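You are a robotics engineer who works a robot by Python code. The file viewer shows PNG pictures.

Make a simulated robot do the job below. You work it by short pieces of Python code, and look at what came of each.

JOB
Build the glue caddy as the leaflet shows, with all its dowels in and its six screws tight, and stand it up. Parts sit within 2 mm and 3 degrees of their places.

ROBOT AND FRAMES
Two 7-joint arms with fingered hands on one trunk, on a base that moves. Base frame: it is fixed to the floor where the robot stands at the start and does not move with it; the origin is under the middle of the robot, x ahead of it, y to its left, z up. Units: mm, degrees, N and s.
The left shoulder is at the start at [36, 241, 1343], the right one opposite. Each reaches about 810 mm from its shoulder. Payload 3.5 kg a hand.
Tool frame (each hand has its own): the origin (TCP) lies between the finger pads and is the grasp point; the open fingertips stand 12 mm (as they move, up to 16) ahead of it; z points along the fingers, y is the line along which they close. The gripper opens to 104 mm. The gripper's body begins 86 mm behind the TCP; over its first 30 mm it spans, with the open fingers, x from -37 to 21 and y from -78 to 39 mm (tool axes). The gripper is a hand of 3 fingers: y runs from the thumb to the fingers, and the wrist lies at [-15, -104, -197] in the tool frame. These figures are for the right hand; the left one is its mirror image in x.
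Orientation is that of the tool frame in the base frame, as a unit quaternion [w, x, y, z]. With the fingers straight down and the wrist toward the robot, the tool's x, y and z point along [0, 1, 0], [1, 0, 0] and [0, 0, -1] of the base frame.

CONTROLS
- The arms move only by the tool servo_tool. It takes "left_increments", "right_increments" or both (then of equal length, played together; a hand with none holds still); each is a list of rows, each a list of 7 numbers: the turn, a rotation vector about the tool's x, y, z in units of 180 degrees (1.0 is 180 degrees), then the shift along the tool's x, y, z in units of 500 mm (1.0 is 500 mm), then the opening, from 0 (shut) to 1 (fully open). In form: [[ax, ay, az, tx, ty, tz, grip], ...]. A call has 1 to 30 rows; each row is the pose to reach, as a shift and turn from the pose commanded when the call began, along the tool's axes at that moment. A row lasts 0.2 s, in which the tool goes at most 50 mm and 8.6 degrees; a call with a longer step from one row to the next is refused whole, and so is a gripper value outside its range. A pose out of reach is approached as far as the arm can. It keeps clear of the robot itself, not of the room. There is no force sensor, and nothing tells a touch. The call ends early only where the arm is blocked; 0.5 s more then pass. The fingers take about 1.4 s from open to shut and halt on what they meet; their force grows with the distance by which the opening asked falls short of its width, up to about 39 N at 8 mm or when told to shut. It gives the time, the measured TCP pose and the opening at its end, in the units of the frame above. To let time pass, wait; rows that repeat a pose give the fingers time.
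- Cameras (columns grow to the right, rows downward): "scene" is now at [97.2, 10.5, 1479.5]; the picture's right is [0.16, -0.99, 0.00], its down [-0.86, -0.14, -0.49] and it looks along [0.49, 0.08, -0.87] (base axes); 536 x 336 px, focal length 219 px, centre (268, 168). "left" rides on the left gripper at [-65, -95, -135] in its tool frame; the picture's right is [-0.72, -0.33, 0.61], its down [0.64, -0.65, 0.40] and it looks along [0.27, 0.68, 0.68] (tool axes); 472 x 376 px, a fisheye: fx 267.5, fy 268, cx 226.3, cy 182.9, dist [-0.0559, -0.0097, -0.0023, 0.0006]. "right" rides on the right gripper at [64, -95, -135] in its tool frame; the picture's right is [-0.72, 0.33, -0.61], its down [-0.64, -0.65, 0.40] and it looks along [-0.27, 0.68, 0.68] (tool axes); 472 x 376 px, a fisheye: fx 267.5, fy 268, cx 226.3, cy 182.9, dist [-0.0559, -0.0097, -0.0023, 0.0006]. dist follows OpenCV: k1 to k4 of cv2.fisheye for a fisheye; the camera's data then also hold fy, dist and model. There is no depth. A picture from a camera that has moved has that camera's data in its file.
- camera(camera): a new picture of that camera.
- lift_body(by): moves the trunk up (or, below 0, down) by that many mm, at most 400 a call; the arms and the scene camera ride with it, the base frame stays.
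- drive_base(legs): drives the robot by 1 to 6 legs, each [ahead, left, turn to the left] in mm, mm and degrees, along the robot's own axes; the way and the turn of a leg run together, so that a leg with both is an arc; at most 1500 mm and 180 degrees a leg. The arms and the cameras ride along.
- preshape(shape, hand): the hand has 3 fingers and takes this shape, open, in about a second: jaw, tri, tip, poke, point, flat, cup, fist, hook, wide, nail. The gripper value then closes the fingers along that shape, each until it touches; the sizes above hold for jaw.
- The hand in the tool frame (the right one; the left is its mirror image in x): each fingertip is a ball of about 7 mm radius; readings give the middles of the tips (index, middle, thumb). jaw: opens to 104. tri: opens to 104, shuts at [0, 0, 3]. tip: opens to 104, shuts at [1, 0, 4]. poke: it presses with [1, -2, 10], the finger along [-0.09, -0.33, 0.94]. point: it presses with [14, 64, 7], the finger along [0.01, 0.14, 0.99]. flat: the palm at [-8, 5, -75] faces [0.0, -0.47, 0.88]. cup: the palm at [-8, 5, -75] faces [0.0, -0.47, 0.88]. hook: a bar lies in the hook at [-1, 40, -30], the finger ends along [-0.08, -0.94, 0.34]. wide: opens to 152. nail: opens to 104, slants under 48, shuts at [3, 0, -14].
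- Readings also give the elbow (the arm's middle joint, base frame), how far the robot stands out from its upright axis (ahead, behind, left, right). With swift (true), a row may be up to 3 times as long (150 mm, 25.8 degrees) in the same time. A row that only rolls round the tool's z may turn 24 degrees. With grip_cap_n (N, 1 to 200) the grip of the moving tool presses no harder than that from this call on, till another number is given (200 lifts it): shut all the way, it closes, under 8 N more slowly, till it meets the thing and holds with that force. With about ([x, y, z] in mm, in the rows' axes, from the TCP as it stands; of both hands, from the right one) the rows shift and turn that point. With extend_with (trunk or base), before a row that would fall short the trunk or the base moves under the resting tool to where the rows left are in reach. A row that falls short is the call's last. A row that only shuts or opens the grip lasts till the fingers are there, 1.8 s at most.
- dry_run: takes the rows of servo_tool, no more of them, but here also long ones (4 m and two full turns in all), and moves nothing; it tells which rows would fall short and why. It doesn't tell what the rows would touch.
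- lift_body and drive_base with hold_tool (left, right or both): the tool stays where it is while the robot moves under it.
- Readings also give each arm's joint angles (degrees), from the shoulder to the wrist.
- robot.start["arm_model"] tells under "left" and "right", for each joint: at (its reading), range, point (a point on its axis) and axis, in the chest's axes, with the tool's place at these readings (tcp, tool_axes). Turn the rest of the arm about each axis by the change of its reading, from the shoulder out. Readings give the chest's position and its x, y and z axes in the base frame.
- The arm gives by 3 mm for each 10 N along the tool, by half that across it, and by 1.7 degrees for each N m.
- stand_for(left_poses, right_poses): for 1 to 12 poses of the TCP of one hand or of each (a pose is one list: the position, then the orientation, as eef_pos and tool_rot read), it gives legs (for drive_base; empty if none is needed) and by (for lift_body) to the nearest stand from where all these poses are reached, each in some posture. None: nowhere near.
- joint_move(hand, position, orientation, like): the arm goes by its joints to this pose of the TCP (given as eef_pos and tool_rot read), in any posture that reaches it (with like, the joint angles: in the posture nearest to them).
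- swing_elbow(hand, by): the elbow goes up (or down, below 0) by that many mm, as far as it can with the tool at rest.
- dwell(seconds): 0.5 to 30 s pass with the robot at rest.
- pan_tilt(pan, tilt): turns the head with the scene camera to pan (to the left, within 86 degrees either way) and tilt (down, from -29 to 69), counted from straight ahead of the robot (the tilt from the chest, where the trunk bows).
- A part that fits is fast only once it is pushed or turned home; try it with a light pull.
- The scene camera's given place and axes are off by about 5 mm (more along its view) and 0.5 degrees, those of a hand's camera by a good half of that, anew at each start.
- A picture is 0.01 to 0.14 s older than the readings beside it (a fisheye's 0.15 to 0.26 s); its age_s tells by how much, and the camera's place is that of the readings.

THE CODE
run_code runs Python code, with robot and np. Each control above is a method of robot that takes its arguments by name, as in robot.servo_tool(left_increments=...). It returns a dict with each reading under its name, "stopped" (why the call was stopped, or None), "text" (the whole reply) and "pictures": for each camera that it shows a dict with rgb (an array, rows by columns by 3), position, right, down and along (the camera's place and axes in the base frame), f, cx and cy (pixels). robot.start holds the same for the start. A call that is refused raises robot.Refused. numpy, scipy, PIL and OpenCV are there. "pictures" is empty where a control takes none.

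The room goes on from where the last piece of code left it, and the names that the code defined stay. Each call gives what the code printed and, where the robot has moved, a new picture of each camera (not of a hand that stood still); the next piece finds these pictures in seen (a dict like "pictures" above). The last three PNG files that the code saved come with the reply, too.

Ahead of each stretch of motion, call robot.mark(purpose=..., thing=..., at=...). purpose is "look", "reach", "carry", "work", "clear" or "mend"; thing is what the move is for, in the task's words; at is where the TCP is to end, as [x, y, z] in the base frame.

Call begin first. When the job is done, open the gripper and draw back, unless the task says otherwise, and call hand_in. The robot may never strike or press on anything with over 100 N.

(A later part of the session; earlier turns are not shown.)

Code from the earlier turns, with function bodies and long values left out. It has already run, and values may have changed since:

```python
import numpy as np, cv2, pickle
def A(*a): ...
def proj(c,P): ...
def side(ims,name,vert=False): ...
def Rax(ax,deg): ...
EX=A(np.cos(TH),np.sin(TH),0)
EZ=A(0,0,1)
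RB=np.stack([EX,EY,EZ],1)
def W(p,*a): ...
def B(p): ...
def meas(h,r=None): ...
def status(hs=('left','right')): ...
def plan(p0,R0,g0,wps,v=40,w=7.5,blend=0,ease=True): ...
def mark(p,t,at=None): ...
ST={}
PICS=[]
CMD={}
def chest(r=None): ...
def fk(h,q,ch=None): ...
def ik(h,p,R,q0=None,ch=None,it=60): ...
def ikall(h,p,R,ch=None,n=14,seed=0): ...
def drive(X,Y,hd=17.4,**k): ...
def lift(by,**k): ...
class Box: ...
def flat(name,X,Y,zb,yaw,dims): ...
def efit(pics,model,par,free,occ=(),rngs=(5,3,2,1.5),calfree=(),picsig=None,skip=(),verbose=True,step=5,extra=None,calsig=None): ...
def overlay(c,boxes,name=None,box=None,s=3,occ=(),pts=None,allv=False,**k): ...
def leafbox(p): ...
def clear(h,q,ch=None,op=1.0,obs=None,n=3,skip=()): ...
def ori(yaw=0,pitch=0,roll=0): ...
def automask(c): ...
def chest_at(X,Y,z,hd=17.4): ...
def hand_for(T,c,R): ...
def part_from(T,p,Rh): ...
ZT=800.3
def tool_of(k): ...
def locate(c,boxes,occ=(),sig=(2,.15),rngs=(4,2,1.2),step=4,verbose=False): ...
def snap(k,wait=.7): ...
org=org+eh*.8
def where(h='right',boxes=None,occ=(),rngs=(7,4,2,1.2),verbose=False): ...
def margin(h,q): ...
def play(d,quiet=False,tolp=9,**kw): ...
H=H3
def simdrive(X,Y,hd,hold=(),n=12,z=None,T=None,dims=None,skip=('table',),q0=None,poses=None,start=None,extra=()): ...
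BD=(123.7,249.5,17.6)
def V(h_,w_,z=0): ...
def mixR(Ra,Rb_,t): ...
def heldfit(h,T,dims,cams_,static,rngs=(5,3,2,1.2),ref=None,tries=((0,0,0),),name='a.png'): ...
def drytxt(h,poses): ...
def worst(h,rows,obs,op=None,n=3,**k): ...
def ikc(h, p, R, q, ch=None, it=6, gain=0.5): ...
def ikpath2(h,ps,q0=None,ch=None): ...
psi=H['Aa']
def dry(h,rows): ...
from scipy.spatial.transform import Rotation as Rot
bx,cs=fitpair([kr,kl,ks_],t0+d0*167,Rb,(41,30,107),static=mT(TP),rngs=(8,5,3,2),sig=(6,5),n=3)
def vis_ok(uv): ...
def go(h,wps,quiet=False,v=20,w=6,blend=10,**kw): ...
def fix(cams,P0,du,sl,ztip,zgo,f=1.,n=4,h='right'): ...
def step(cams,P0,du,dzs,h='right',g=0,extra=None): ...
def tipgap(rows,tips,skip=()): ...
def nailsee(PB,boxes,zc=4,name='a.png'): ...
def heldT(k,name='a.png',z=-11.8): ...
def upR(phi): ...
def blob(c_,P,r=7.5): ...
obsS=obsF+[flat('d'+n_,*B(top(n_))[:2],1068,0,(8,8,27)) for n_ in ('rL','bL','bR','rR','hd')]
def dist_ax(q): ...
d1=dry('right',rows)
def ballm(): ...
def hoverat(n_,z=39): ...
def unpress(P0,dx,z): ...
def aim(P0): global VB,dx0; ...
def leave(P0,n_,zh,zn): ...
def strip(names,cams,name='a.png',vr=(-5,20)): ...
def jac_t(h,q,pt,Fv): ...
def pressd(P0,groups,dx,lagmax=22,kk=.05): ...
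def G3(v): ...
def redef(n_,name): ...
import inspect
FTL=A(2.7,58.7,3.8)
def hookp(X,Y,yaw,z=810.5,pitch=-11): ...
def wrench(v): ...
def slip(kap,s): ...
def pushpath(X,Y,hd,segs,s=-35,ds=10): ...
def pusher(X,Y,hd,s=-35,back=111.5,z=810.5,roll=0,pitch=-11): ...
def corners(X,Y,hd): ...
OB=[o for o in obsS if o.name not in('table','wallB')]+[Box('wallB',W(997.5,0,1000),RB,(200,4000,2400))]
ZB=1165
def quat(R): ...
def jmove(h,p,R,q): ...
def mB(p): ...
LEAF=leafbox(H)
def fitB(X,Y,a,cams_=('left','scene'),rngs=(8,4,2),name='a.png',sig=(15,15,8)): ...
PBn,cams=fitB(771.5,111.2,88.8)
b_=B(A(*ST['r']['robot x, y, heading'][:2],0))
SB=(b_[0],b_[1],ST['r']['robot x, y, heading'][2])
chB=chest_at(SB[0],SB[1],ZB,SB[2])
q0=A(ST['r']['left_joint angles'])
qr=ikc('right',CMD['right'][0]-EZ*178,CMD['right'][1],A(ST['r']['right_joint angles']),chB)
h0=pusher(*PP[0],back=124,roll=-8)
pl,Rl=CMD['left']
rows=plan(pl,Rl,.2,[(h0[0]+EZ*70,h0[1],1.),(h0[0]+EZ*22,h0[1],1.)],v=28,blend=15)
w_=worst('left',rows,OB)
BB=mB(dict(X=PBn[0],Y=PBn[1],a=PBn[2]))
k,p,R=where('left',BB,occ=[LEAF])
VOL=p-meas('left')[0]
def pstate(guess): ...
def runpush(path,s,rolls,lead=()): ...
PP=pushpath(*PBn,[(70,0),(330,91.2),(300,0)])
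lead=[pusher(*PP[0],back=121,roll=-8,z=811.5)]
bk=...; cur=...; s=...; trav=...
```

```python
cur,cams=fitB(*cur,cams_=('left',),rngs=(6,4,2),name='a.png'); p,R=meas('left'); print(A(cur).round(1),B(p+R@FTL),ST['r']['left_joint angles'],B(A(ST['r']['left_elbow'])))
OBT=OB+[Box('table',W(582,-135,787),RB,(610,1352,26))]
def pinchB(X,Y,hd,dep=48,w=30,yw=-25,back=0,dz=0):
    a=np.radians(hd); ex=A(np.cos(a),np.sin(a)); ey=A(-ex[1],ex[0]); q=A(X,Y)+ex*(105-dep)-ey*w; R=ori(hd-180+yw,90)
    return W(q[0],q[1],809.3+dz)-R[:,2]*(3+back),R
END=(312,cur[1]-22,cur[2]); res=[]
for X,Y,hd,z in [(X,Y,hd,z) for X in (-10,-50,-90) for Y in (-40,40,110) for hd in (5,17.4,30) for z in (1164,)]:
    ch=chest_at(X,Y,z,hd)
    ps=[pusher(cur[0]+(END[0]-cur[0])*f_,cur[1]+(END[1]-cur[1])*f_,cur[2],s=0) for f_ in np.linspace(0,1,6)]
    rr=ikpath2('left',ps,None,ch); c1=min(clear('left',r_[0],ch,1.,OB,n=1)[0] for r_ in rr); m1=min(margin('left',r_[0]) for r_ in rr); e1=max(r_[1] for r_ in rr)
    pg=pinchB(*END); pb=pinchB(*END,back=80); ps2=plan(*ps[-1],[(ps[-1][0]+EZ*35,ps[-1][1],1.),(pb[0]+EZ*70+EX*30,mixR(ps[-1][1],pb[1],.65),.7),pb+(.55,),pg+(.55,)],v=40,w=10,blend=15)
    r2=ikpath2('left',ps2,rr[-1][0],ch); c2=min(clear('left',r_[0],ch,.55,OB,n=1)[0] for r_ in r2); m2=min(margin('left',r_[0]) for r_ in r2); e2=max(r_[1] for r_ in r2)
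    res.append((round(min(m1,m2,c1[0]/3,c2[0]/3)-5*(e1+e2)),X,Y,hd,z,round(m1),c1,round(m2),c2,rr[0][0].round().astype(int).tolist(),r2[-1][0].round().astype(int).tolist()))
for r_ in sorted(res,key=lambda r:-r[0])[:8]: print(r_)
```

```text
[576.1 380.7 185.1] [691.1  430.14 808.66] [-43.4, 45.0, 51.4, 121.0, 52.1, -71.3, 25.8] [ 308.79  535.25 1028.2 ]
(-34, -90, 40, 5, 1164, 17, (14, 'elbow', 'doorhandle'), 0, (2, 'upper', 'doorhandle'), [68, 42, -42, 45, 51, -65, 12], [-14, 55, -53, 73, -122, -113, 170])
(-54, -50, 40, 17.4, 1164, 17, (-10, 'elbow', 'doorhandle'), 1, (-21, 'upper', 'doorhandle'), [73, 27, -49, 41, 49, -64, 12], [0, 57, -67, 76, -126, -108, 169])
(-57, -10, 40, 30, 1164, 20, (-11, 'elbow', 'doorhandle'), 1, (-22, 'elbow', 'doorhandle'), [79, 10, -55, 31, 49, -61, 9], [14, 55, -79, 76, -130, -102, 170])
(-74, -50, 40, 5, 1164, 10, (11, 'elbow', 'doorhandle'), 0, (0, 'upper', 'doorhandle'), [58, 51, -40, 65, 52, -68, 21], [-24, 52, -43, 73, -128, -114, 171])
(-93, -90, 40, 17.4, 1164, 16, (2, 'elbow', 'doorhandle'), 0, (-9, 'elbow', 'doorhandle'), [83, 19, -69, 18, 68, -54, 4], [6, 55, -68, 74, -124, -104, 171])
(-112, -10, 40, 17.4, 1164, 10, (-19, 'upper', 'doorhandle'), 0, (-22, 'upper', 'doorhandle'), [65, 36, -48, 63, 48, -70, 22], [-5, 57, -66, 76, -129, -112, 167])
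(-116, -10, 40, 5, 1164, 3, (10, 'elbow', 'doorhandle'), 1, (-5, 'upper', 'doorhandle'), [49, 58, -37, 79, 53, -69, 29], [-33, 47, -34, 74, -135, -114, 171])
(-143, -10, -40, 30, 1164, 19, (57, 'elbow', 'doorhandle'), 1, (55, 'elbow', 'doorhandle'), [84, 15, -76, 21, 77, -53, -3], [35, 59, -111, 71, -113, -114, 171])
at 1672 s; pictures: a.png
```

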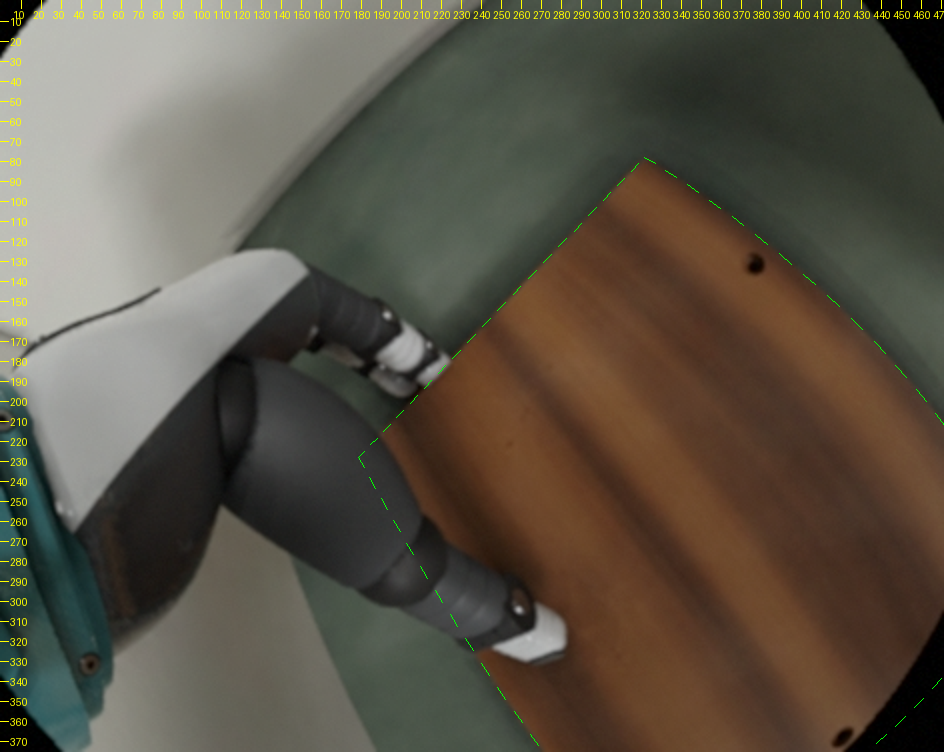

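```python
res=[]
for X,Y,hd in [(X,Y,hd) for X in (20,-30) for Y in (-70,-10,50) for hd in (-5,5,17.4)]:
    ch=chest_at(X,Y,1164,hd)
    ps=[pusher(cur[0]+(END[0]-cur[0])*f_,cur[1]+(END[1]-cur[1])*f_,cur[2],s=0) for f_ in np.linspace(0,1,6)]
    rr=ikpath2('left',ps,None,ch); c1=min(clear('left',r_[0],ch,1.,OB,n=1)[0] for r_ in rr); m1=min(margin('left',r_[0]) for r_ in rr); e1=max(r_[1] for r_ in rr)
    res.append((round(min(m1,c1[0]/4)-5*e1),X,Y,hd,round(m1),c1,rr[0][0].round().astype(int).tolist(),rr[-1][0].round().astype(int).tolist()))
for r_ in sorted(res,key=lambda r:-r[0])[:5]: print(r_)
res=[]
for w,yw in ((30,-25),(30,-10),(-30,25)):
  for X,Y,hd in [(X,Y,hd) for X in (-140,-210) for Y in (-60,30,120) for hd in (5,17.4)]:
    ch=chest_at(X,Y,1164,hd); pg=pinchB(*END,w=w,yw=yw); pb=pinchB(*END,w=w,yw=yw,back=80)
    q=ikall('left',*ps[-1][:2],ch,n=2)
    if not q: continue
    ps2=plan(*ps[-1],[(ps[-1][0]+EZ*35,ps[-1][1],1.),(pb[0]+EZ*70+EX*30,mixR(ps[-1][1],pb[1],.65),.7),pb+(.55,),pg+(.55,)],v=40,w=10,blend=15)
    r2=ikpath2('left',ps2,q[0][1],ch); c2=min(clear('left',r_[0],ch,.55,OB,n=1)[0] for r_ in r2); m2=min(margin('left',r_[0]) for r_ in r2); e2=max(r_[1] for r_ in r2)
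    res.append((round(min(m2,c2[0]/3)-5*e2),w,yw,X,Y,hd,round(m2),c2,r2[0][0].round().astype(int).tolist(),r2[-1][0].round().astype(int).tolist()))
for w_ in (-25,-10,25):
    for r_ in sorted([r for r in res if r[2]==w_],key=lambda r:-r[0])[:3]: print(r_)
```

```text
(21, -30, -70, 17.4, 25, (89, 'elbow', 'doorhandle'), [75, 32, -41, 28, 53, -61, -8], [22, 92, -40, 119, 58, -46, 47])
(20, -30, -70, 5, 20, (110, 'cam', 'leaf'), [55, 58, -35, 55, 62, -63, 4], [34, 113, -72, 124, 46, -24, 67])
(19, -30, -70, -5, 20, (110, 'cam', 'leaf'), [28, 76, -23, 64, 76, -55, 8], [45, 124, -94, 124, 32, -15, 80])
(16, 20, -70, 17.4, 17, (87, 'elbow', 'doorhandle'), [62, 46, -42, 60, 56, -67, 7], [27, 103, -54, 127, 50, -37, 58])
(14, 20, -70, -5, 14, (110, 'cam', 'leaf'), [-9, 69, 22, 79, 65, -63, 11], [-38, 17, 67, 130, 55, -83, -4])
(16, 30, -25, -210, 30, 17.4, 19, (51, 'elbow', 'wallL'), [46, 35, -22, 88, 34, -87, 21], [4, 30, -11, 58, 13, 80, 23])
(14, 30, -25, -210, 30, 5, 15, (71, 'elbow', 'doorhandle'), [25, 48, -2, 100, 39, -88, 25], [9, 1, 66, 62, 130, -95, -121])
(5, 30, -25, -140, -60, 17.4, 6, (102, 'wrist', 'doorhandle'), [29, 48, -7, 98, 44, -85, 16], [13, 11, 62, 48, 127, -103, -118])
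(16, 30, -10, -210, -60, 5, 17, (143, 'wrist', 'doorhandle'), [20, 54, 7, 90, 47, -81, 13], [15, 5, 81, 55, 125, -94, -124])
(15, 30, -10, -140, -60, 17.4, 16, (126, 'fore', 'doorhandle'), [29, 48, -7, 98, 44, -85, 16], [11, -1, 66, 62, 129, -92, -123])
(12, 30, -10, -210, 30, 17.4, 13, (61, 'elbow', 'wallL'), [46, 35, -22, 88, 34, -87, 21], [-2, 26, -11, 68, 24, 73, 5])
(9, -30, 25, -210, -60, 17.4, 10, (147, 'elbow', 'doorhandle'), [46, 41, -17, 79, 41, -82, 10], [8, 30, -39, 71, -110, -90, 138])
(8, -30, 25, -210, 30, 17.4, 9, (74, 'elbow', 'doorhandle'), [46, 35, -22, 88, 34, -87, 21], [11, 22, -45, 72, -113, -93, 128])
(3, -30, 25, -210, 120, 17.4, 13, (10, 'elbow', 'doorhandle'), [49, 26, -29, 91, 27, -92, 31], [15, 12, -53, 66, -115, -98, 121])
at 1672 s; pictures: none, as the robot has not moved
```

```python
ASM=[o for o in obsS if o.name in('bottom','railL','railR','handle')]
S1=(-10,-70,12); w_=simdrive(*S1,hold=('left',),extra=ASM,skip=('table',)); assert w_>25
p0,R0=CMD['left']; a=np.radians(cur[2]); exB=W(np.cos(a),np.sin(a),0)
mark('carry','side panel',pusher(*END,s=0)[0])
rows=plan(p0,R0,1.,[pusher(*cur,s=-37,back=123,z=813),pusher(*cur,s=0,back=123,z=813)],v=12,blend=5); play({'left':rows},quiet=True)
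drive(*S1,hold_tool='left')
cur,s,bk=pstate(cur)
END=(312,cur[1]-(cur[0]-312)*np.tan(np.radians(cur[2]-180)),cur[2])
mid=(cur[0]-130,cur[1]+(END[1]-cur[1])*130/(cur[0]-312),cur[2])
runpush([cur,mid],0,[0,0],[pusher(*cur,s=0,back=119,z=811)]) if False else None
wps=[pusher(*cur,s=0,back=119,z=811.5),pusher(*mid,s=0,back=113.5,z=811)]
rows=plan(*CMD['left'],1.,wps,v=17,blend=3); w_=worst('left',rows,OB); print(w_); assert dry('left',rows)=='ok' and w_[2][0][0]>20
play({'left':rows},quiet=True); cur,s,bk=pstate(mid); status()
```

```text
left (32, 'elbow', 'doorhandle', 0.0) part (999,) ik 0.1 margin 23 end [635. 428. 825.]
right (109, 'fore', 'handle', 0.0) part (999,) ik 0 margin 999 end [ 536. -421. 1181.]
left bench [640.56 387.06 828.3 ] off [0. 0. 0.] ang [0. 0. 0.] open 97.2 q [-15.5, 71.4, 17.1, 105.4, 54.8, -65.7, 40.4] elbow [ 323.  513. 1070.]
right bench [ 500.28 -445.8  1179.5 ] off [0. 0. 0.] ang [0. 0. 0.] open 0.1 q [56.1, 53.4, -7.2, 111.7, 67.5, -62.7, 6.9] elbow [ 106. -483. 1057.]
t 1675.9 robot bench [65.76 46.99] head -4.1 chest z 1165.1 stopped None
panel [576.1 379.3 185.3] expected [576.1 380.7 185.1] s -4.7 back 121.7 tip z 813.2
(np.float64(0.0), 9, [(32, 'elbow', 'doorhandle'), (37, 'upper', 'doorhandle'), (47, 'fore', 'doorhandle')])
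panel [450.8 374.  182.2] expected [446.1 367.2 185.3] s 1.5 back 111.2 tip z 810.9
left bench [505.56 368.58 825.7 ] off [ 2.83 -1.18 -0.23] ang [-0.02 -0.15  0.25] open 98.5 q [-40.9, 47.1, 41.2, 134.5, 43.4, -76.1, 39.4] elbow [ 189.  507. 1021.]
right bench [ 500.53 -445.67 1179.4 ] off [ 0.25  0.13 -0.1 ] ang [0. 0. 0.] open 0.1 q [56.1, 53.4, -7.2, 111.7, 67.5, -62.7, 6.9] elbow [ 108. -486. 1057.]
t 1680.2 robot bench [65.63 46.92] head -4.1 chest z 1165.1 stopped None
at 1680 s; pictures: scene, right, left
```

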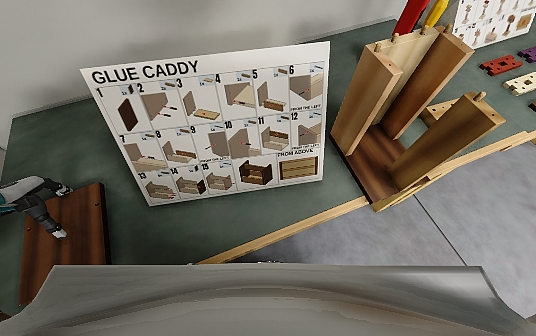

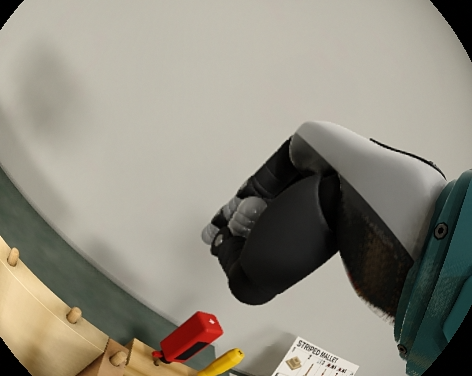

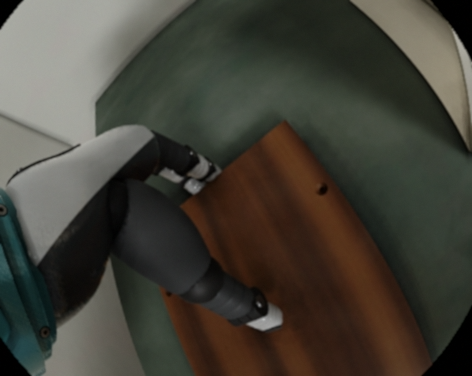

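```python
S2=(-135,-45,17.4); w_=simdrive(*S2,hold=('left',),extra=ASM,skip=('table',)); assert w_>25
p0,R0=CMD['left']
r=drive(*S2,hold_tool='left'); print(ST['r']['text'][:300])
cur,s,bk=pstate(cur)
b_=B(A(*ST['r']['robot x, y, heading'][:2],0))
if b_[0]<-60:
    END=(312,cur[1]-(cur[0]-312)*np.tan(np.radians(cur[2]-180)),cur[2])
    wps=[pusher(*cur,s=s,back=113,z=811),pusher(*END,s=s,back=109,z=811)]
    rows=plan(*CMD['left'],1.,wps,v=16,blend=3); w_=worst('left',rows,OB); print(w_); assert dry('left',rows)=='ok' and w_[2][0][0]>20
    mark('carry','side panel',rows[-1][0]); play({'left':rows},quiet=True); cur,s,bk=pstate(END); status()
```

```text
left (32, 'elbow', 'doorhandle', 0.25) part (999,) ik 0.1 margin 9 end [503. 370. 826.]
right (109, 'fore', 'handle', 0.0) part (999,) ik 0 margin 999 end [ 451. -343. 1181.]
left bench [503.7 378.7 826. ] off [0. 0. 0.] ang [0. 0. 0.] open 98.8 q [61.0, 36.2, -30.9, 55.8, 43.5, -70.9, 6.1] elbow [ 157.  367. 1023.]
right bench [ 459.14 -335.98 1179.1 ] off [0. 0. 0.] ang [0. 0. 0.] open 0.1 q [55.8, 53.4, -7.2, 111.7, 67.5, -62.6, 6.8] elbow [ 108. -524. 1056.]
t 1686.6 robot bench [-125.63  -41.74] head 18.3 chest z 1164.8 stopped None
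t: 1686.6
left_eef_pos: [367.4, 512.0, 826.0]
left_tool_rot: [-0.051, 0.547, 0.832, -0.079]
left_opening: 98.8
left_shape: jaw
left_fingertips: [[-6.7, 58.5, 2.6], [10.7, 58.4, 3.4], [0.6, -60.1, 1.2]]
left_joint angles: [61.0, 36.2, -30.9, 55.8, 43.5, -70.9, 6.1]
left_elbow: [40.3, 397.5, 1023.0]
r
panel [449.3 374.8 182.3] expected [450.8 374.  182.2] s -8.0 back 111.2 tip z 811.3
(np.float64(0.1), 40, [(107, 'elbow', 'doorhandle'), (113, 'upper', 'doorhandle'), (121, 'fore', 'doorhandle')])
panel [303.1 364.  186. ] expected [312.  369.2 182.3] s -5.2 back 119.9 tip z 810.7
left bench [365.08 376.45 825.5 ] off [ 1.23 -0.15 -0.43] ang [ 0.11 -0.14  0.3 ] open 94.9 q [29.4, 58.0, -19.5, 99.3, 51.8, -73.3, 20.8] elbow [  27.  449. 1015.]
right bench [ 459.11 -336.07 1179.  ] off [-0.03 -0.1  -0.1 ] ang [0. 0. 0.] open 0.1 q [55.8, 53.4, -7.2, 111.7, 67.5, -62.6, 6.8] elbow [ 108. -524. 1056.]
t 1689.5 robot bench [-125.73  -41.71] head 18.3 chest z 1164.8 stopped None
at 1690 s; pictures: scene, right, left
```

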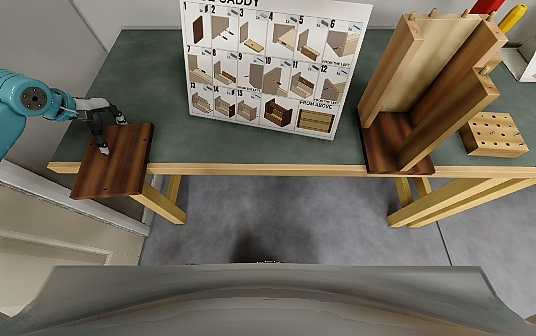

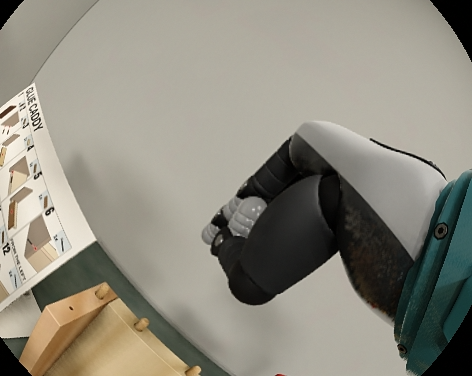

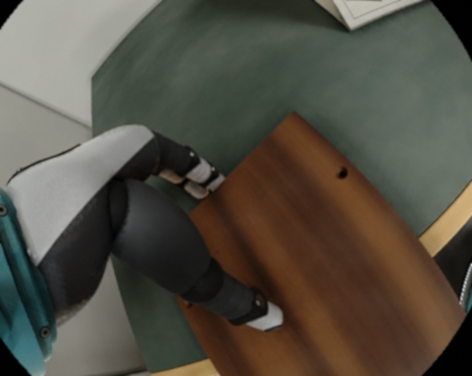

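```python
cur,cams=fitB(*cur,rngs=(5,3,2,1.2),name=None); print(A(cur).round(1))
PB_=mB(dict(X=cur[0],Y=cur[1],a=cur[2]))[0]; OBP=OBT+[PB_]; p0,R0=CMD['left']; opts=[]
for yw in (-25,-18,-10):
    pg=pinchB(*cur,w=30,yw=yw); pb=pinchB(*cur,w=30,yw=yw,back=82)
    wps=[(p0+EZ*40+EX*3,R0,1.),(W(250,400,885),mixR(R0,pb[1],.35),.8),(pb[0]+EZ*40,mixR(R0,pb[1],.8),.6),pb+(.55,)]
    rows=plan(p0,R0,1.,wps,v=28,w=7,blend=18); full=rows+[pg+(.55,)]
    rr=ikpath2('left',full); print(yw,len(rows),dry('left',full),worst('left',rows[2:],OBP),[round(margin('left',r_[0])) for r_ in rr],rr[-1][0].round()); opts.append((yw,rows,pg))
print(drytxt('left',opts[1][1][-3:]+[opts[1][2]+(.55,)])[:500])
```

```text
[302.  363.8 186. ]
-25 19 ok (np.float64(0.2), 11, [(31, 'thumb', 'B'), (49, 'fing', 'B'), (74, 'palm', 'B')]) [43, 42, 34, 27, 22, 19, 17, 17, 11, 7, 3, 1, 1, 1, 1, 1, 1, 1, 1, 1] [ 169.  146. -146.   20.  -30.  114.   56.]
-18 18 ok (np.float64(0.1), 1, [(33, 'thumb', 'B'), (53, 'fing', 'B'), (77, 'palm', 'B')]) [43, 41, 33, 25, 20, 16, 15, 16, 7, 3, 1, 1, 1, 1, 1, 1, 1, 1, 1] [ 169.  146. -146.   18.  -28.  114.   53.]
-10 18 ok (np.float64(0.1), 3, [(34, 'thumb', 'B'), (57, 'fing', 'B'), (78, 'fing', 'table')]) [43, 41, 32, 25, 19, 15, 13, 13, 15, 15, 13, 13, 13, 11, 8, 3, 1, 1, 1] [  17.   57.  -82.   67. -103. -111.  171.]
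every row is in reach
at 1697 s; pictures: scene
```

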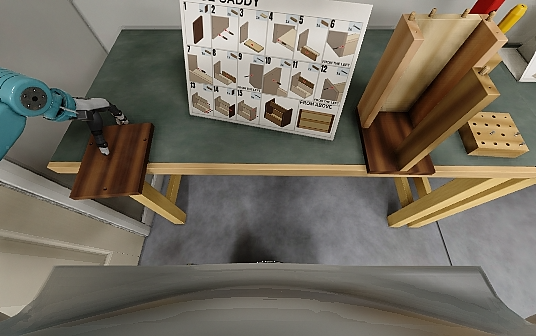

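```python
ia=seen['scene']['rgb'].astype(float); k1=snap('left'); s1=snap('scene'); t1=ST['r']['t']
prev=[c for c in PICS if c.get('name')=='left'][-6:]
print([(round(c['t'],1)) for c in prev])
for c in prev[-4:]:
    pp,_,_=efit([automask(c)],mB,dict(X=cur[0],Y=cur[1],a=cur[2]),dict(X=10,Y=10,a=5),occ=[LEAF],rngs=(5,3,2,1.2),picsig=(.01,.001),verbose=False); print(round(c['t'],1),{k_:round(float(v_),1) for k_,v_ in pp.items()})
side([overlay(k1,[PB_],s=2,gamma=.8),overlay(s1,[PB_],box=(40,80,200,220),s=5)],'a.png')
print(ST['r']['left_fingertips'])
```

```text
[1675.9, 1680.2, 1686.6, 1689.5, 1689.5, 1689.5]
1686.6 {'X': 301.9, 'Y': 367.5, 'a': 183.0}
1689.5 {'X': 303.2, 'Y': 364.2, 'a': 186.0}
1689.5 {'X': 302.0, 'Y': 364.1, 'a': 186.0}
1689.5 {'X': 302.1, 'Y': 364.1, 'a': 186.0}
[[-5.9, 56.0, 3.2], [10.7, 59.0, 2.8], [0.6, -60.1, 1.2]]
at 1699 s; pictures: a.png
```

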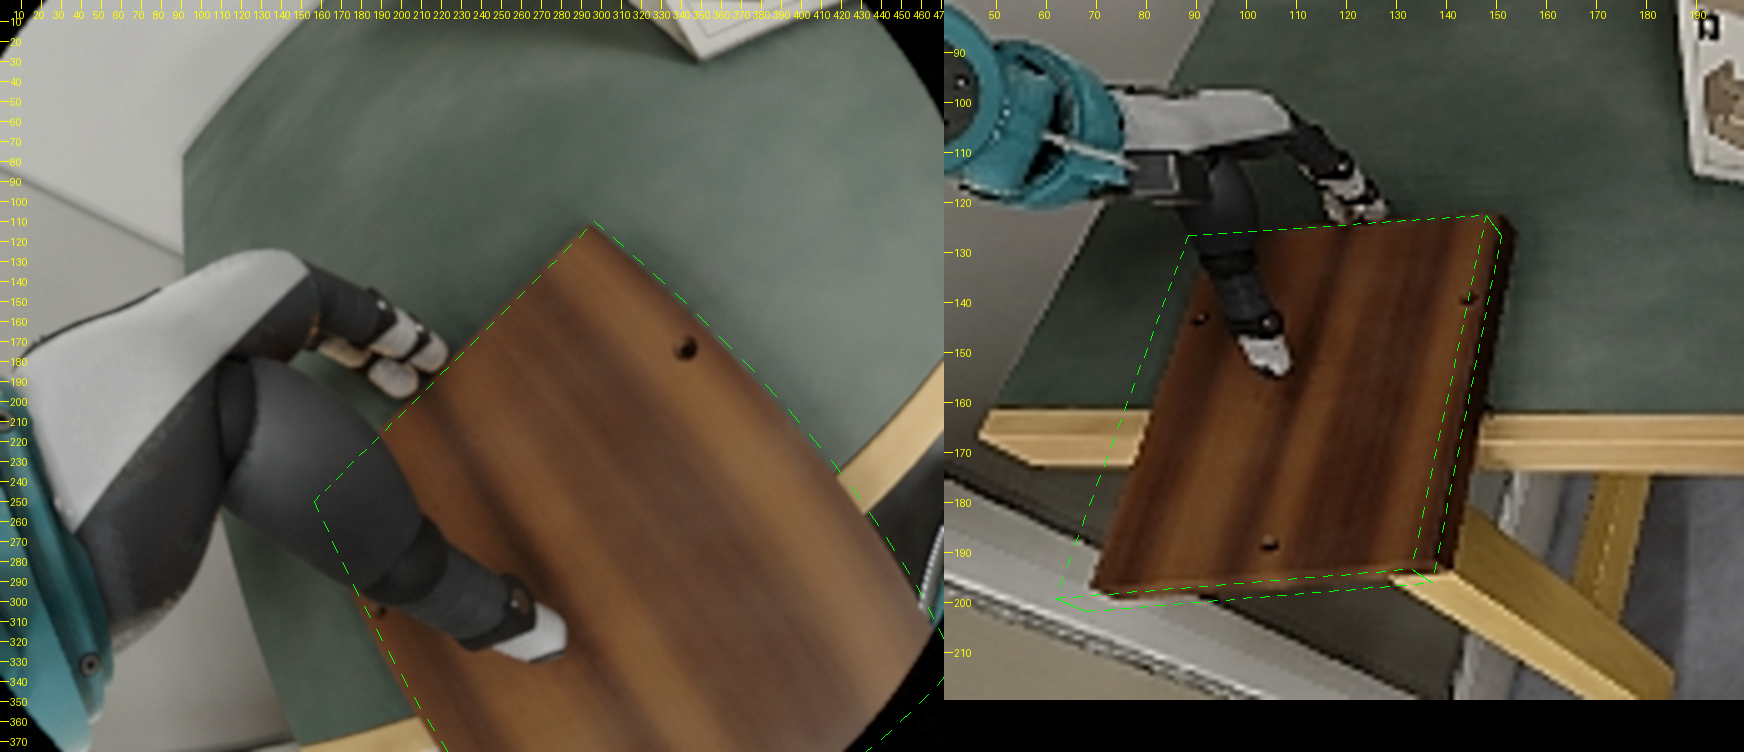

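```python
ch=chest(); pg=pinchB(*cur,w=30,yw=-18); pb=pinchB(*cur,w=30,yw=-18,back=82)
for s_ in ikall('left',*pg,ch,n=14)[:40:3]: print('pinch',round(s_[0]),s_[1].round())
ctr=B(org+V(105,0,0)); print('target centre',ctr,psi)
pp_=pinchB(ctr[0],ctr[1],180+psi,w=30,yw=-18,dz=268+16)
for st in ((-170,-480,17.4),(-200,-560,17.4),(-140,-600,28),(-120,-520,17.4)):
    c_=chest_at(st[0],st[1],1341,st[2]); ss=ikall('left',*pp_,c_,n=10); print(st,[(round(s_[0]),s_[1].round().astype(int).tolist()) for s_ in ss[:30:8]])
q0=A(ST['r']['left_joint angles']); pu=(W(245,395,885),ori(0,15)); qu=ikpath2('left',plan(p0,R0,1.,[(p0+EZ*40,R0,1.),pu+(.7,)],v=25,blend=15))[-1][0]; print(qu.round())
qe=ikc('left',pb[0]+EZ*25,pb[1],A(0,25,-10,65,20,70,5.))[0]; print(qe.round())
for f_ in np.linspace(0,1,9): q=qu+(qe-qu)*f_; print(B(fk('left',q)[0]).round(),clear('left',q,None,.7,OBP,n=1))
```

```text
pinch 30 [-9. 22. 18. 61. -2. 85. 35.]
pinch 21 [  5.   4.  57.  61. -43.  94.  58.]
pinch 12 [  14.   -0.   75.   61.  120. -103. -116.]
pinch 3 [  -7.   46.  -28.   61. -138.  -94. -169.]
target centre [ 372.14 -371.09  818.3 ] -0.9452705094819638
(-170, -480, 17.4) [(48, [5, 25, -34, 93, 37, 48, -18])]
(-200, -560, 17.4) [(29, [2, 6, 4, 86, -19, 47, 33])]
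(-140, -600, 28) [(38, [2, 15, -9, 87, -9, 48, 30])]
(-120, -520, 17.4) [(19, [-13, -4, 7, 101, -31, 49, 37])]
[ 57. 111. -86. 134.  -3. -22.  93.]
[-27.  32.  10.  71.  17.  90.  27.]
[245. 395. 885.] [(64, 'thumb', 'B')]
[281. 338. 869.] [(47, 'thumb', 'B')]
[305. 279. 862.] [(34, 'thumb', 'B')]
[320. 232. 865.] [(31, 'thumb', 'B')]
[328. 212. 874.] [(39, 'wrist', 'B')]
[327. 225. 880.] [(-7, 'wrist', 'B')]
[307. 270. 874.] [(-21, 'palm', 'B')]
[254. 337. 856.] [(-16, 'thumb', 'B')]
[159. 405. 834.] [(40, 'thumb', 'B')]
at 1699 s; pictures: none, as the robot has not moved
```

```python
for zu,ze in ((70,110),(90,130),(110,110)):
    pu=(p0+EZ*zu-EX*30,R0); qu=ik('left',*pu,q0)[0]
    pe=(pb[0]+EZ*ze+EX*10,ori(cur[2]-180-18,85)); qe=ik('left',*pe,A(-15,35,0,95,20,65,15.))[0]; print(qu.round(),qe.round(),round(margin('left',qe)))
    print([(B(fk('left',qu+(qe-qu)*f_)[0]).round().astype(int).tolist(),clear('left',qu+(qe-qu)*f_,None,1.,OBP,n=1)[0]) for f_ in np.linspace(0,1,7)])
    ps=plan(*pe,1.,[pb+(.55,),pg+(.55,)],v=25,blend=15); rr=ikpath2('left',ps,qe); print(rr[-1][0].round(),min(round(margin('left',r_[0])) for r_ in rr),worst('left',ps,OBT,q0=qe))
```

```text
[ 27.  67. -12. 111.  61. -80.  26.] [-48.  40.  20.  98.  28.  73.  21.] 18
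[([334, 377, 896], (78, 'fing', 'B')), ([381, 356, 866], (50, 'thumb', 'B')), ([402, 354, 854], (21, 'thumb', 'B')), ([390, 368, 856], (5, 'thumb', 'B')), ([345, 388, 868], (2, 'thumb', 'B')), ([269, 403, 889], (11, 'thumb', 'B')), ([169, 405, 919], (55, 'thumb', 'B'))]
[-11.  28.   8.  61.   9.  85.  29.] 24 (np.float64(0.0), 21, [(45, 'thumb', 'table'), (69, 'fing', 'table'), (88, 'palm', 'table')])
[ 29.  68. -12. 111.  62. -83.  26.] [-51.  40.  23. 102.  29.  71.  21.] 15
[([334, 377, 916], (96, 'elbow', 'doorhandle')), ([382, 353, 884], (68, 'thumb', 'B')), ([403, 349, 871], (37, 'thumb', 'B')), ([391, 363, 872], (21, 'thumb', 'B')), ([345, 385, 884], (18, 'thumb', 'B')), ([269, 403, 907], (29, 'thumb', 'B')), ([169, 405, 939], (70, 'thumb', 'B'))]
[-11.  28.   8.  61.   9.  85.  28.] 22 (np.float64(0.0), 17, [(45, 'thumb', 'table'), (69, 'fing', 'table'), (88, 'palm', 'table')])
[ 32.  68. -11. 112.  64. -86.  26.] [-48.  40.  20.  98.  28.  73.  21.] 18
[([334, 377, 936], (94, 'elbow', 'doorhandle')), ([388, 355, 900], (84, 'thumb', 'B')), ([413, 353, 881], (47, 'thumb', 'B')), ([403, 369, 874], (23, 'thumb', 'B')), ([356, 390, 879], (13, 'thumb', 'B')), ([275, 405, 894], (16, 'thumb', 'B')), ([169, 405, 919], (55, 'thumb', 'B'))]
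[-11.  28.   8.  61.   9.  85.  29.] 24 (np.float64(0.0), 21, [(45, 'thumb', 'table'), (69, 'fing', 'table'), (88, 'palm', 'table')])
at 1699 s; pictures: none, as the robot has not moved
```

```python
pu=(p0+EZ*160-EX*30,R0); pe=(pb[0]+EZ*150+EX*10,ori(cur[2]-180-18,85))
rows=plan(p0,R0,1.,[(p0+EZ*30+EX*3,R0,1.),pu+(.55,)],v=35,blend=10); assert dry('left',rows)=='ok'; print(worst('left',rows[2:],OBP))
mark('reach','side panel',pg[0]); play({'left':rows},quiet=True); qu=A(ST['r']['left_joint angles'])
cands=[s_ for s_ in ikall('left',*pe,ch,n=14) if s_[1][5]>0 and s_[0]>10]; out=[]
for s_ in cands:
    c_=min(clear('left',qu+(s_[1]-qu)*f_,None,.55,OBP,n=1)[0] for f_ in np.linspace(0,1,11)); out.append((min(c_[0],70)+s_[0]-.1*np.abs(s_[1]-qu).sum(),round(s_[0]),c_,s_[1].round()))
out.sort(key=lambda o:-o[0]); print(qu,out[:3]); assert out[0][2][0]>40
jmove('left',pe[0],pe[1],out[0][3])
rows=plan(*pe,.55,[(pb[0]+EZ*30-EX*3,pb[1],.55),pb+(.55,)],v=30,blend=12); w_=worst('left',rows,OBP); d1=dry('left',rows+[pg+(.55,)]); print(w_,d1); assert d1=='ok' and w_[2][0][0]>8
play({'left':rows})
k=locate(automask(snap('left')),[PB_],sig=(4,.5),rngs=(8,5,3,1.5)); p,R=tool_of(k); VOL=p-meas('left')[0]; print('vis-meas',B(VOL),'vis-cmd',B(p-CMD['left'][0]))
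overlay(k,[PB_,OBT[-1]],'a.png',s=2,gamma=.7)
```

```text
(np.float64(0.1), 21, [(85, 'fing', 'B'), (88, 'elbow', 'doorhandle'), (89, 'upper', 'doorhandle')])
[ 42.2  67.5 -11.9 110.9  66.7 -94.1  25.3] [(np.float64(48.42198539462769), 28, (64, 'wrist', 'B'), array([-38.,  18.,  41., 106.,  -1.,  61.,  50.])), (np.float64(40.52294942089401), 15, (63, 'wrist', 'B'), array([-51.,  35.,  30., 106.,  24.,  66.,  27.])), (np.float64(31.60693908060545), 11, (58, 'thumb', 'B'), array([-55.,  41.,  26., 106.,  33.,  70.,  19.]))]
Traceback (most recent call last):
  File "code907", line 8, in <module>
    jmove('left',pe[0],pe[1],out[0][3])
    ~~~~~^^^^^^^^^^^^^^^^^^^^^^^^^^^^^^
  File "code895", line 3, in jmove
    keep(robot.joint_move(hand=h,position=[float(v) for v in p],orientation=[float(v) for v in quat(R)],like=[float(v) for v in q])); CMD[h]=(A(p),R); print(h,'off',(meas(h)[0]-p).round(1),ST['r'][h+'_joint angles'],ST['r']['stopped'])
         ~~~~~~~~~~~~~~~~^^^^^^^^^^^^^^^^^^^^^^^^^^^^^^^^^^^^^^^^^^^^^^^^^^^^^^^^^^^^^^^^^^^^^^^^^^^^^^^^^^^^^^^^^^^^^^^^^^^^^^^^^^
Refused: it found no way there; nothing moved
at 1703 s; pictures: scene, left
```

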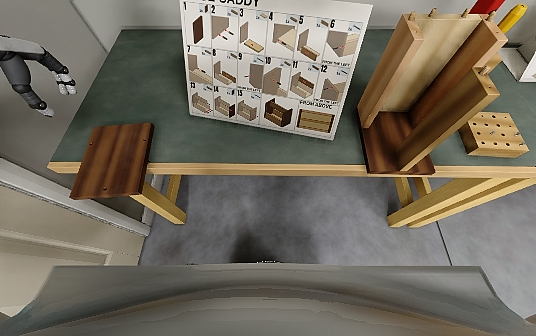

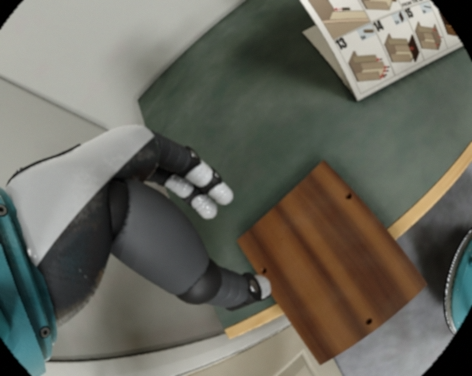

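```python
qe=out[0][3]; pc,Rc=CMD['left']; pf,Rf=fk('left',qu)[:2]; wps=[]
for f_ in (.2,.4,.6,.8,1.):
    p_,R_=fk('left',qu+(qe-qu)*f_)[:2]; wps.append((p_+EZ*(25*np.sin(np.pi*f_)),R_,.55))
wps+=[(pb[0]+EZ*30-EX*3,pb[1],.55),pb+(.55,)]
rows=plan(pc,Rc,.55,wps,v=34,w=7.5,blend=15); w_=worst('left',rows,OBP); d1=dry('left',rows+[pg+(.55,)]); print(len(rows),w_,d1); assert d1=='ok' and w_[2][0][0]>8
mark('reach','side panel',pg[0]); play({'left':rows})
k=locate(automask(snap('left')),[PB_],sig=(4,.5),rngs=(8,5,3,1.5)); p,R=tool_of(k); VOL=p-meas('left')[0]; print('vis-meas',B(VOL),'vis-cmd',B(p-CMD['left'][0]))
overlay(k,[PB_,OBT[-1]],'a.png',s=2,gamma=.7); print(ST['r']['left_fingertips'])
```

```text
25 (np.float64(0.1), 17, [(42, 'thumb', 'B'), (53, 'fing', 'B'), (81, 'palm', 'B')]) ok
left bench [159.23 405.44 810.  ] off [0.15 0.06 0.7 ] ang [0.21 0.12 0.05] open 56.3 q [-21.5, 28.4, 11.8, 61.6, 11.5, 93.4, 29.9] elbow [-166.  344.  922.]
t 1709.1 robot bench [-125.73  -41.71] head 18.3 chest z 1164.3 stopped None
vis-meas [-2.01  0.29  0.45] vis-cmd [-1.86  0.36  1.15]
[[-6.0, 35.7, 3.4], [11.2, 35.7, 4.2], [0.2, -36.3, 3.1]]
at 1709 s; pictures: scene, left, a.png
```

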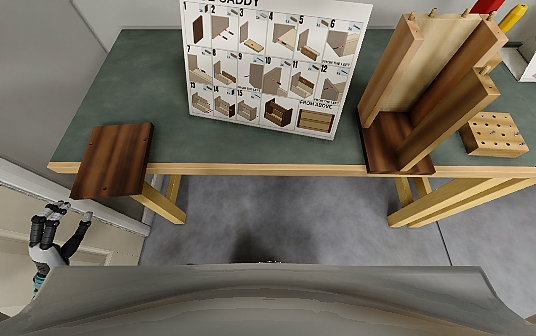

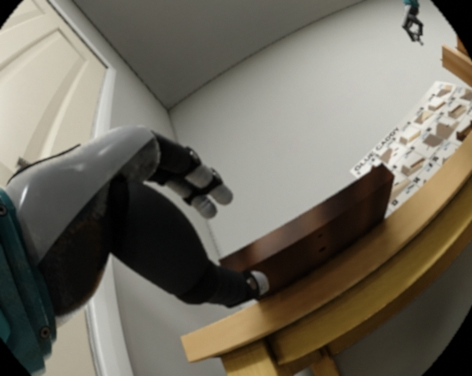

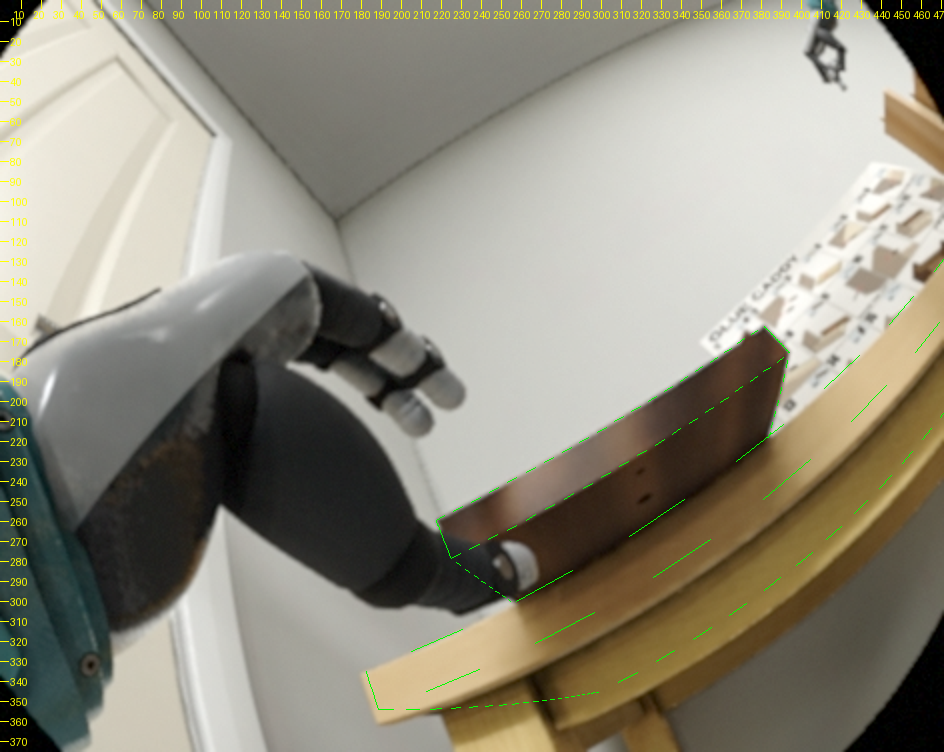

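```python
vo=p-CMD['left'][0]; pgc=pg[0]-vo+pg[1][:,2]*2
rows=plan(*CMD['left'],.55,[(pgc-pg[1][:,2]*30,pg[1],.5),(pgc,pg[1],.4)],v=22); play({'left':rows},quiet=True)
play({'left':[(pgc,pg[1],0)]*6},quiet=True,grip_cap_n=200); print(ST['r']['left_opening'],ST['r']['left_fingertips'],B(meas('left')[0]-pgc))
k=locate(automask(snap('left')),[PB_],sig=(4,.5),rngs=(6,4,2,1.5)); p,R=tool_of(k); TB0=(PB_.R.T@(p-PB_.c),PB_.R.T@R); print('hand in part',TB0[0])
assert ST['r']['left_opening']>10
mark('carry','side panel',pgc+EZ*45)
play({'left':[(pgc+EZ*z_,pg[1]@Rax((1,0,0),a_),0) for z_,a_ in ((3,0),(10,0),(22,0),(36,0),(45,0),(45,0))]},quiet=True); print(ST['r']['left_opening'],ST['r']['left_fingertips'])
BD=(210,160,18)
bx,TB,cams=heldfit('left',TB0,BD,('left',),[],rngs=(10,6,3,1.5),tries=[(0,0,0),(0,4,0),(0,-4,0),(0,8,0),(0,-8,0)]); print(B(bx.c),B(bx.R[:,0]).round(3),B(bx.R[:,1]).round(3))
```

```text
8.6 [[-5.7, 13.0, 4.0], [9.9, 12.3, 4.0], [1.1, -13.2, 1.5]] [0.35 2.39 2.95]
hand in part [ 56.29 -33.18   1.1 ]
Traceback (most recent call last):
  File "code909", line 5, in <module>
    assert ST['r']['left_opening']>10
           ^^^^^^^^^^^^^^^^^^^^^^^^^^
AssertionError
at 1713 s; pictures: scene, left
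```

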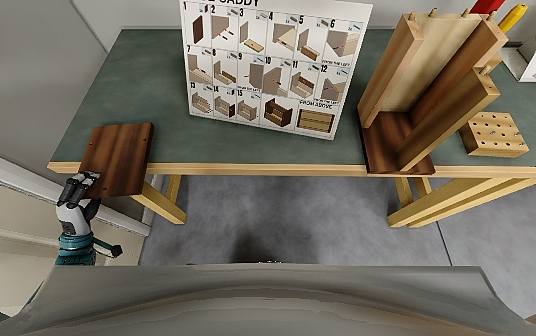

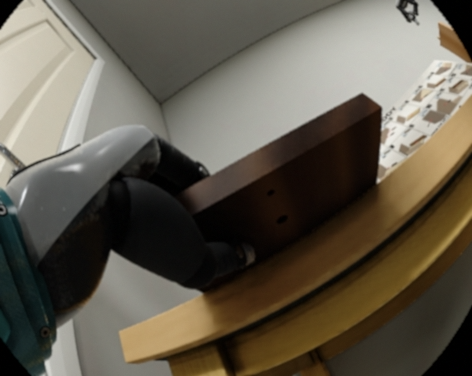

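```python
mark('carry','side panel',pgc+EZ*45)
play({'left':[(pgc+EZ*z_,pg[1],0) for z_ in (4,10,20,32,42,45)]},quiet=True); print(ST['r']['left_opening'],ST['r']['left_fingertips'])
BD=(210,160,18)
bx,TB,cams=heldfit('left',TB0,BD,('left',),[],rngs=(10,6,3,1.5),tries=[(0,0,0),(0,4,0),(0,-4,0),(0,8,0),(0,-8,0)]); print(B(bx.c),B(bx.R[:,0]).round(3),B(bx.R[:,1]).round(3))
```

```text
7.8 [[-6.0, 11.2, 4.4], [10.4, 13.5, 4.8], [4.0, -14.3, 2.7]]
score [  0.25 140.  ]
score [  0.06 127.  ]
score [  0.22 142.  ]
score [  0.08 131.  ]
score [  0.28 160.  ]
hand in part [ 40.62 -55.25  24.43] rot [ -4.56  -1.62 -14.28] open 7.8
[300.35 349.18 834.51] [-0.94 -0.35 -0.01] [ 0.35 -0.93  0.08]
at 1715 s; pictures: scene, left, a.png
```

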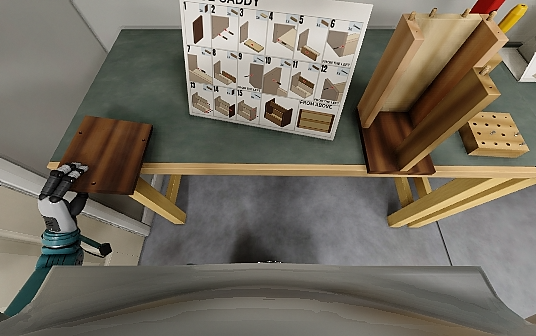

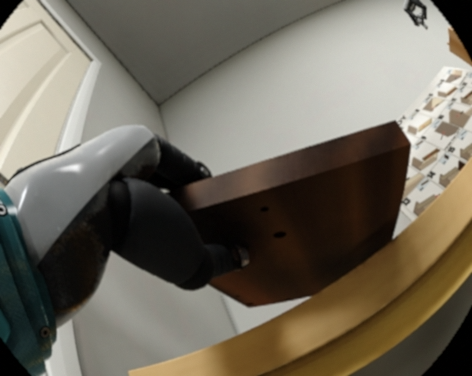

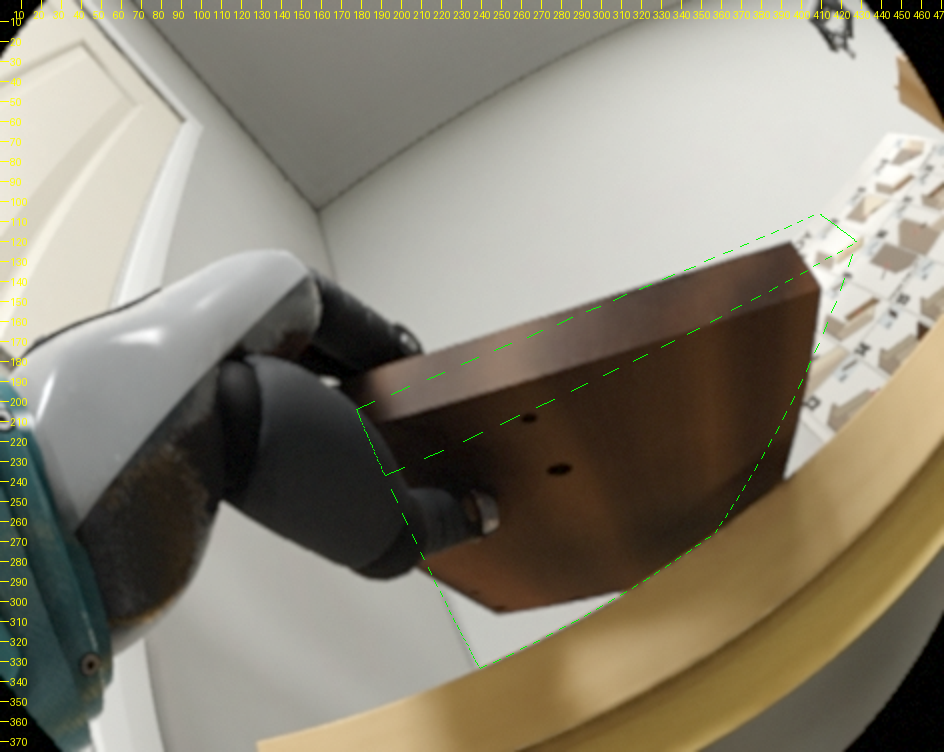

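```python
from scipy.optimize import least_squares
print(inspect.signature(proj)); kL=cams[0]
def pnp(cam,pts,px,c0,R0):
    def mk(v): return c0+v[:3],R0@Rot.from_rotvec(np.radians(v[3:])).as_matrix()
    def f(v):
        c,R=mk(v); return np.r_[(A(proj(cam,c+A(pts)@R.T))[:,:2]-A(px)).ravel(),v*.01]
    s_=least_squares(f,np.zeros(6)); print('res',s_.fun[:-6].round(1)); return mk(s_.x)
p,R=meas('left'); c0,R0=part_from(TB0,p,R)
c1,R1=pnp(kL,[(105,80,9),(105,80,-9),(-105,-80,-9),(90,0,-9),(60,0,-9)],[(394,121),(410,144),(249,306),(264,209),(279,234)],c0,R0)
T1=(R1.T@(p-c1),R1.T@R)
bx,TB,cams=heldfit('left',T1,BD,('left',),[],rngs=(5,3,2,1.2),ref=TB0); print(B(bx.c),B(bx.R[:,0]).round(3),B(bx.R[:,1]).round(3))
print([B(bx.c+bx.R@A(a,b,-9)).round() for a in (105,-105) for b in (80,-80)])
```

```text
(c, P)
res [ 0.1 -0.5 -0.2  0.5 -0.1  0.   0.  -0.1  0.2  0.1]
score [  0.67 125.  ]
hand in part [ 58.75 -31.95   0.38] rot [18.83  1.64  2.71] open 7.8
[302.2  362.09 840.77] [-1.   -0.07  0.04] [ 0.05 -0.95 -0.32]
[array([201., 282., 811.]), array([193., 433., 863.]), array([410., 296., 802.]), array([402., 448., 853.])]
at 1715 s; pictures: a.png
```

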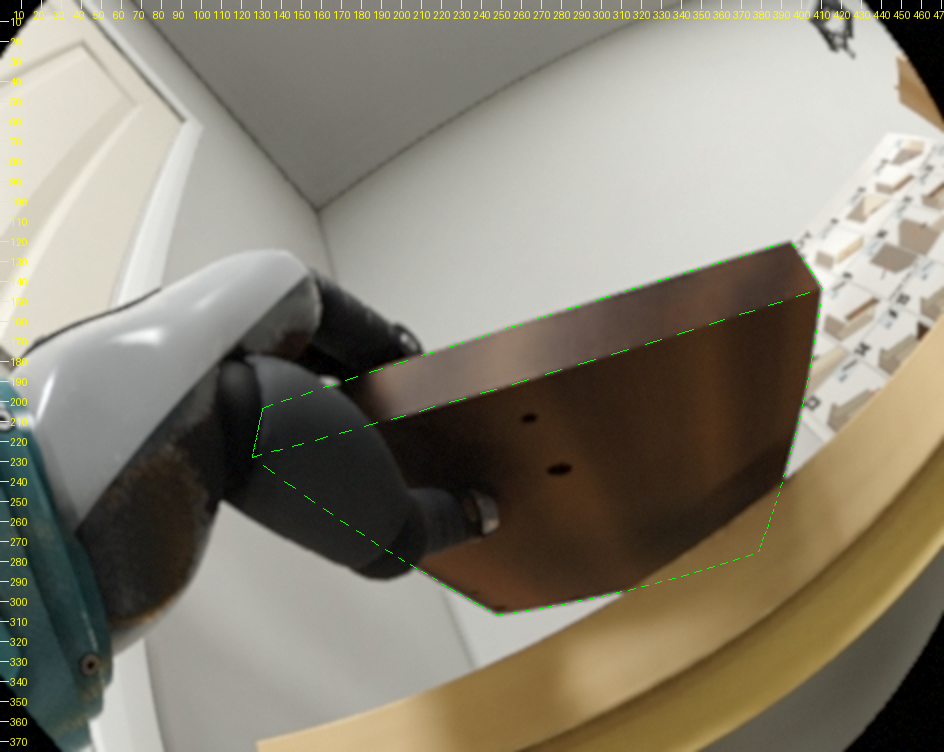

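```python
Rfl=PB_.R.copy(); cfl=PB_.c+W(0,-1,0); piv=cfl+Rfl@A(-105,0,-9); voL=A(0,0,0.)
def hinged(piv,Rfl,a,loc,dz=0,lead=0,T=None):
    T=T or TB0; Rp_=Rfl@Rax((0,1,0),-a); c=piv-Rp_@A(loc)+EZ*dz; p_,R_=hand_for(T,c,Rp_); return p_,Rax(Rfl[:,1],-lead)@R_,0
print(B(hinged(piv,Rfl,0,(-105,0,-9))[0]),B(pgc),B(hinged(piv,Rfl,60,(-105,0,-9))[0]))
loc=(-105,0,-9)
wps=[hinged(piv,Rfl,a,loc,dz,ld) for a,dz,ld in ((9,0,3),(20,0,4),(35,0,4),(50,0,3),(65,1,2),(78,4,0),(88,16,0),(90,45,0))]
rows=plan(*CMD['left'],0,wps,v=24,w=5.5,blend=8); w_=worst('left',rows,OBT,op=.2); d1=dry('left',rows); rr=ikpath2('left',rows); print(len(rows),w_,d1,rr[-1][0].round())
assert d1=='ok' and w_[2][0][0]>15
mark('carry','side panel',rows[-1][0]); n1=int(len(rows)*.5)
play({'left':rows[:n1]},quiet=True); print(ST['r']['left_opening'],ST['r']['left_fingertips'],ST['r']['left_joint angles'])
bx,Tm,cams=heldfit('left',TB0,BD,('left',),[],rngs=(10,6,3,1.5),tries=[(0,0,0),(6,0,0),(12,0,0),(18,0,0),(0,5,0),(0,-5,0)],ref=TB0); print([B(bx.c+bx.R@A(a,b,-9)).round() for a in (105,-105) for b in (80,-80)])
```

```text
[242.59 389.94 810.4 ] [243.1  387.55 808.15] [331.5  399.28 945.03]
20 (np.float64(0.2), 1, [(47, 'thumb', 'table'), (71, 'wrist', 'doorhandle'), (76, 'fing', 'table')]) ok [-26. 107.  27.  91. 113. -40.  14.]
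6.9 [[-6.5, 10.2, 3.9], [10.4, 11.1, 4.0], [-1.4, -15.7, 3.4]] [-50.7, 56.9, 38.0, 119.8, 27.9, 4.2, 47.7]
score [  0.67 127.  ]
score [  0.25 136.  ]
score [  0.22 119.  ]
score [  0.21 140.  ]
score [  0.67 127.  ]
score [  0.67 127.  ]
hand in part [ 57.55 -33.16   2.82] rot [ 0.34 -3.76  0.81] open 6.9
[array([267., 279., 947.]), array([253., 439., 946.]), array([415., 291., 799.]), array([400., 451., 797.])]
at 1717 s; pictures: scene, left, a.png
```

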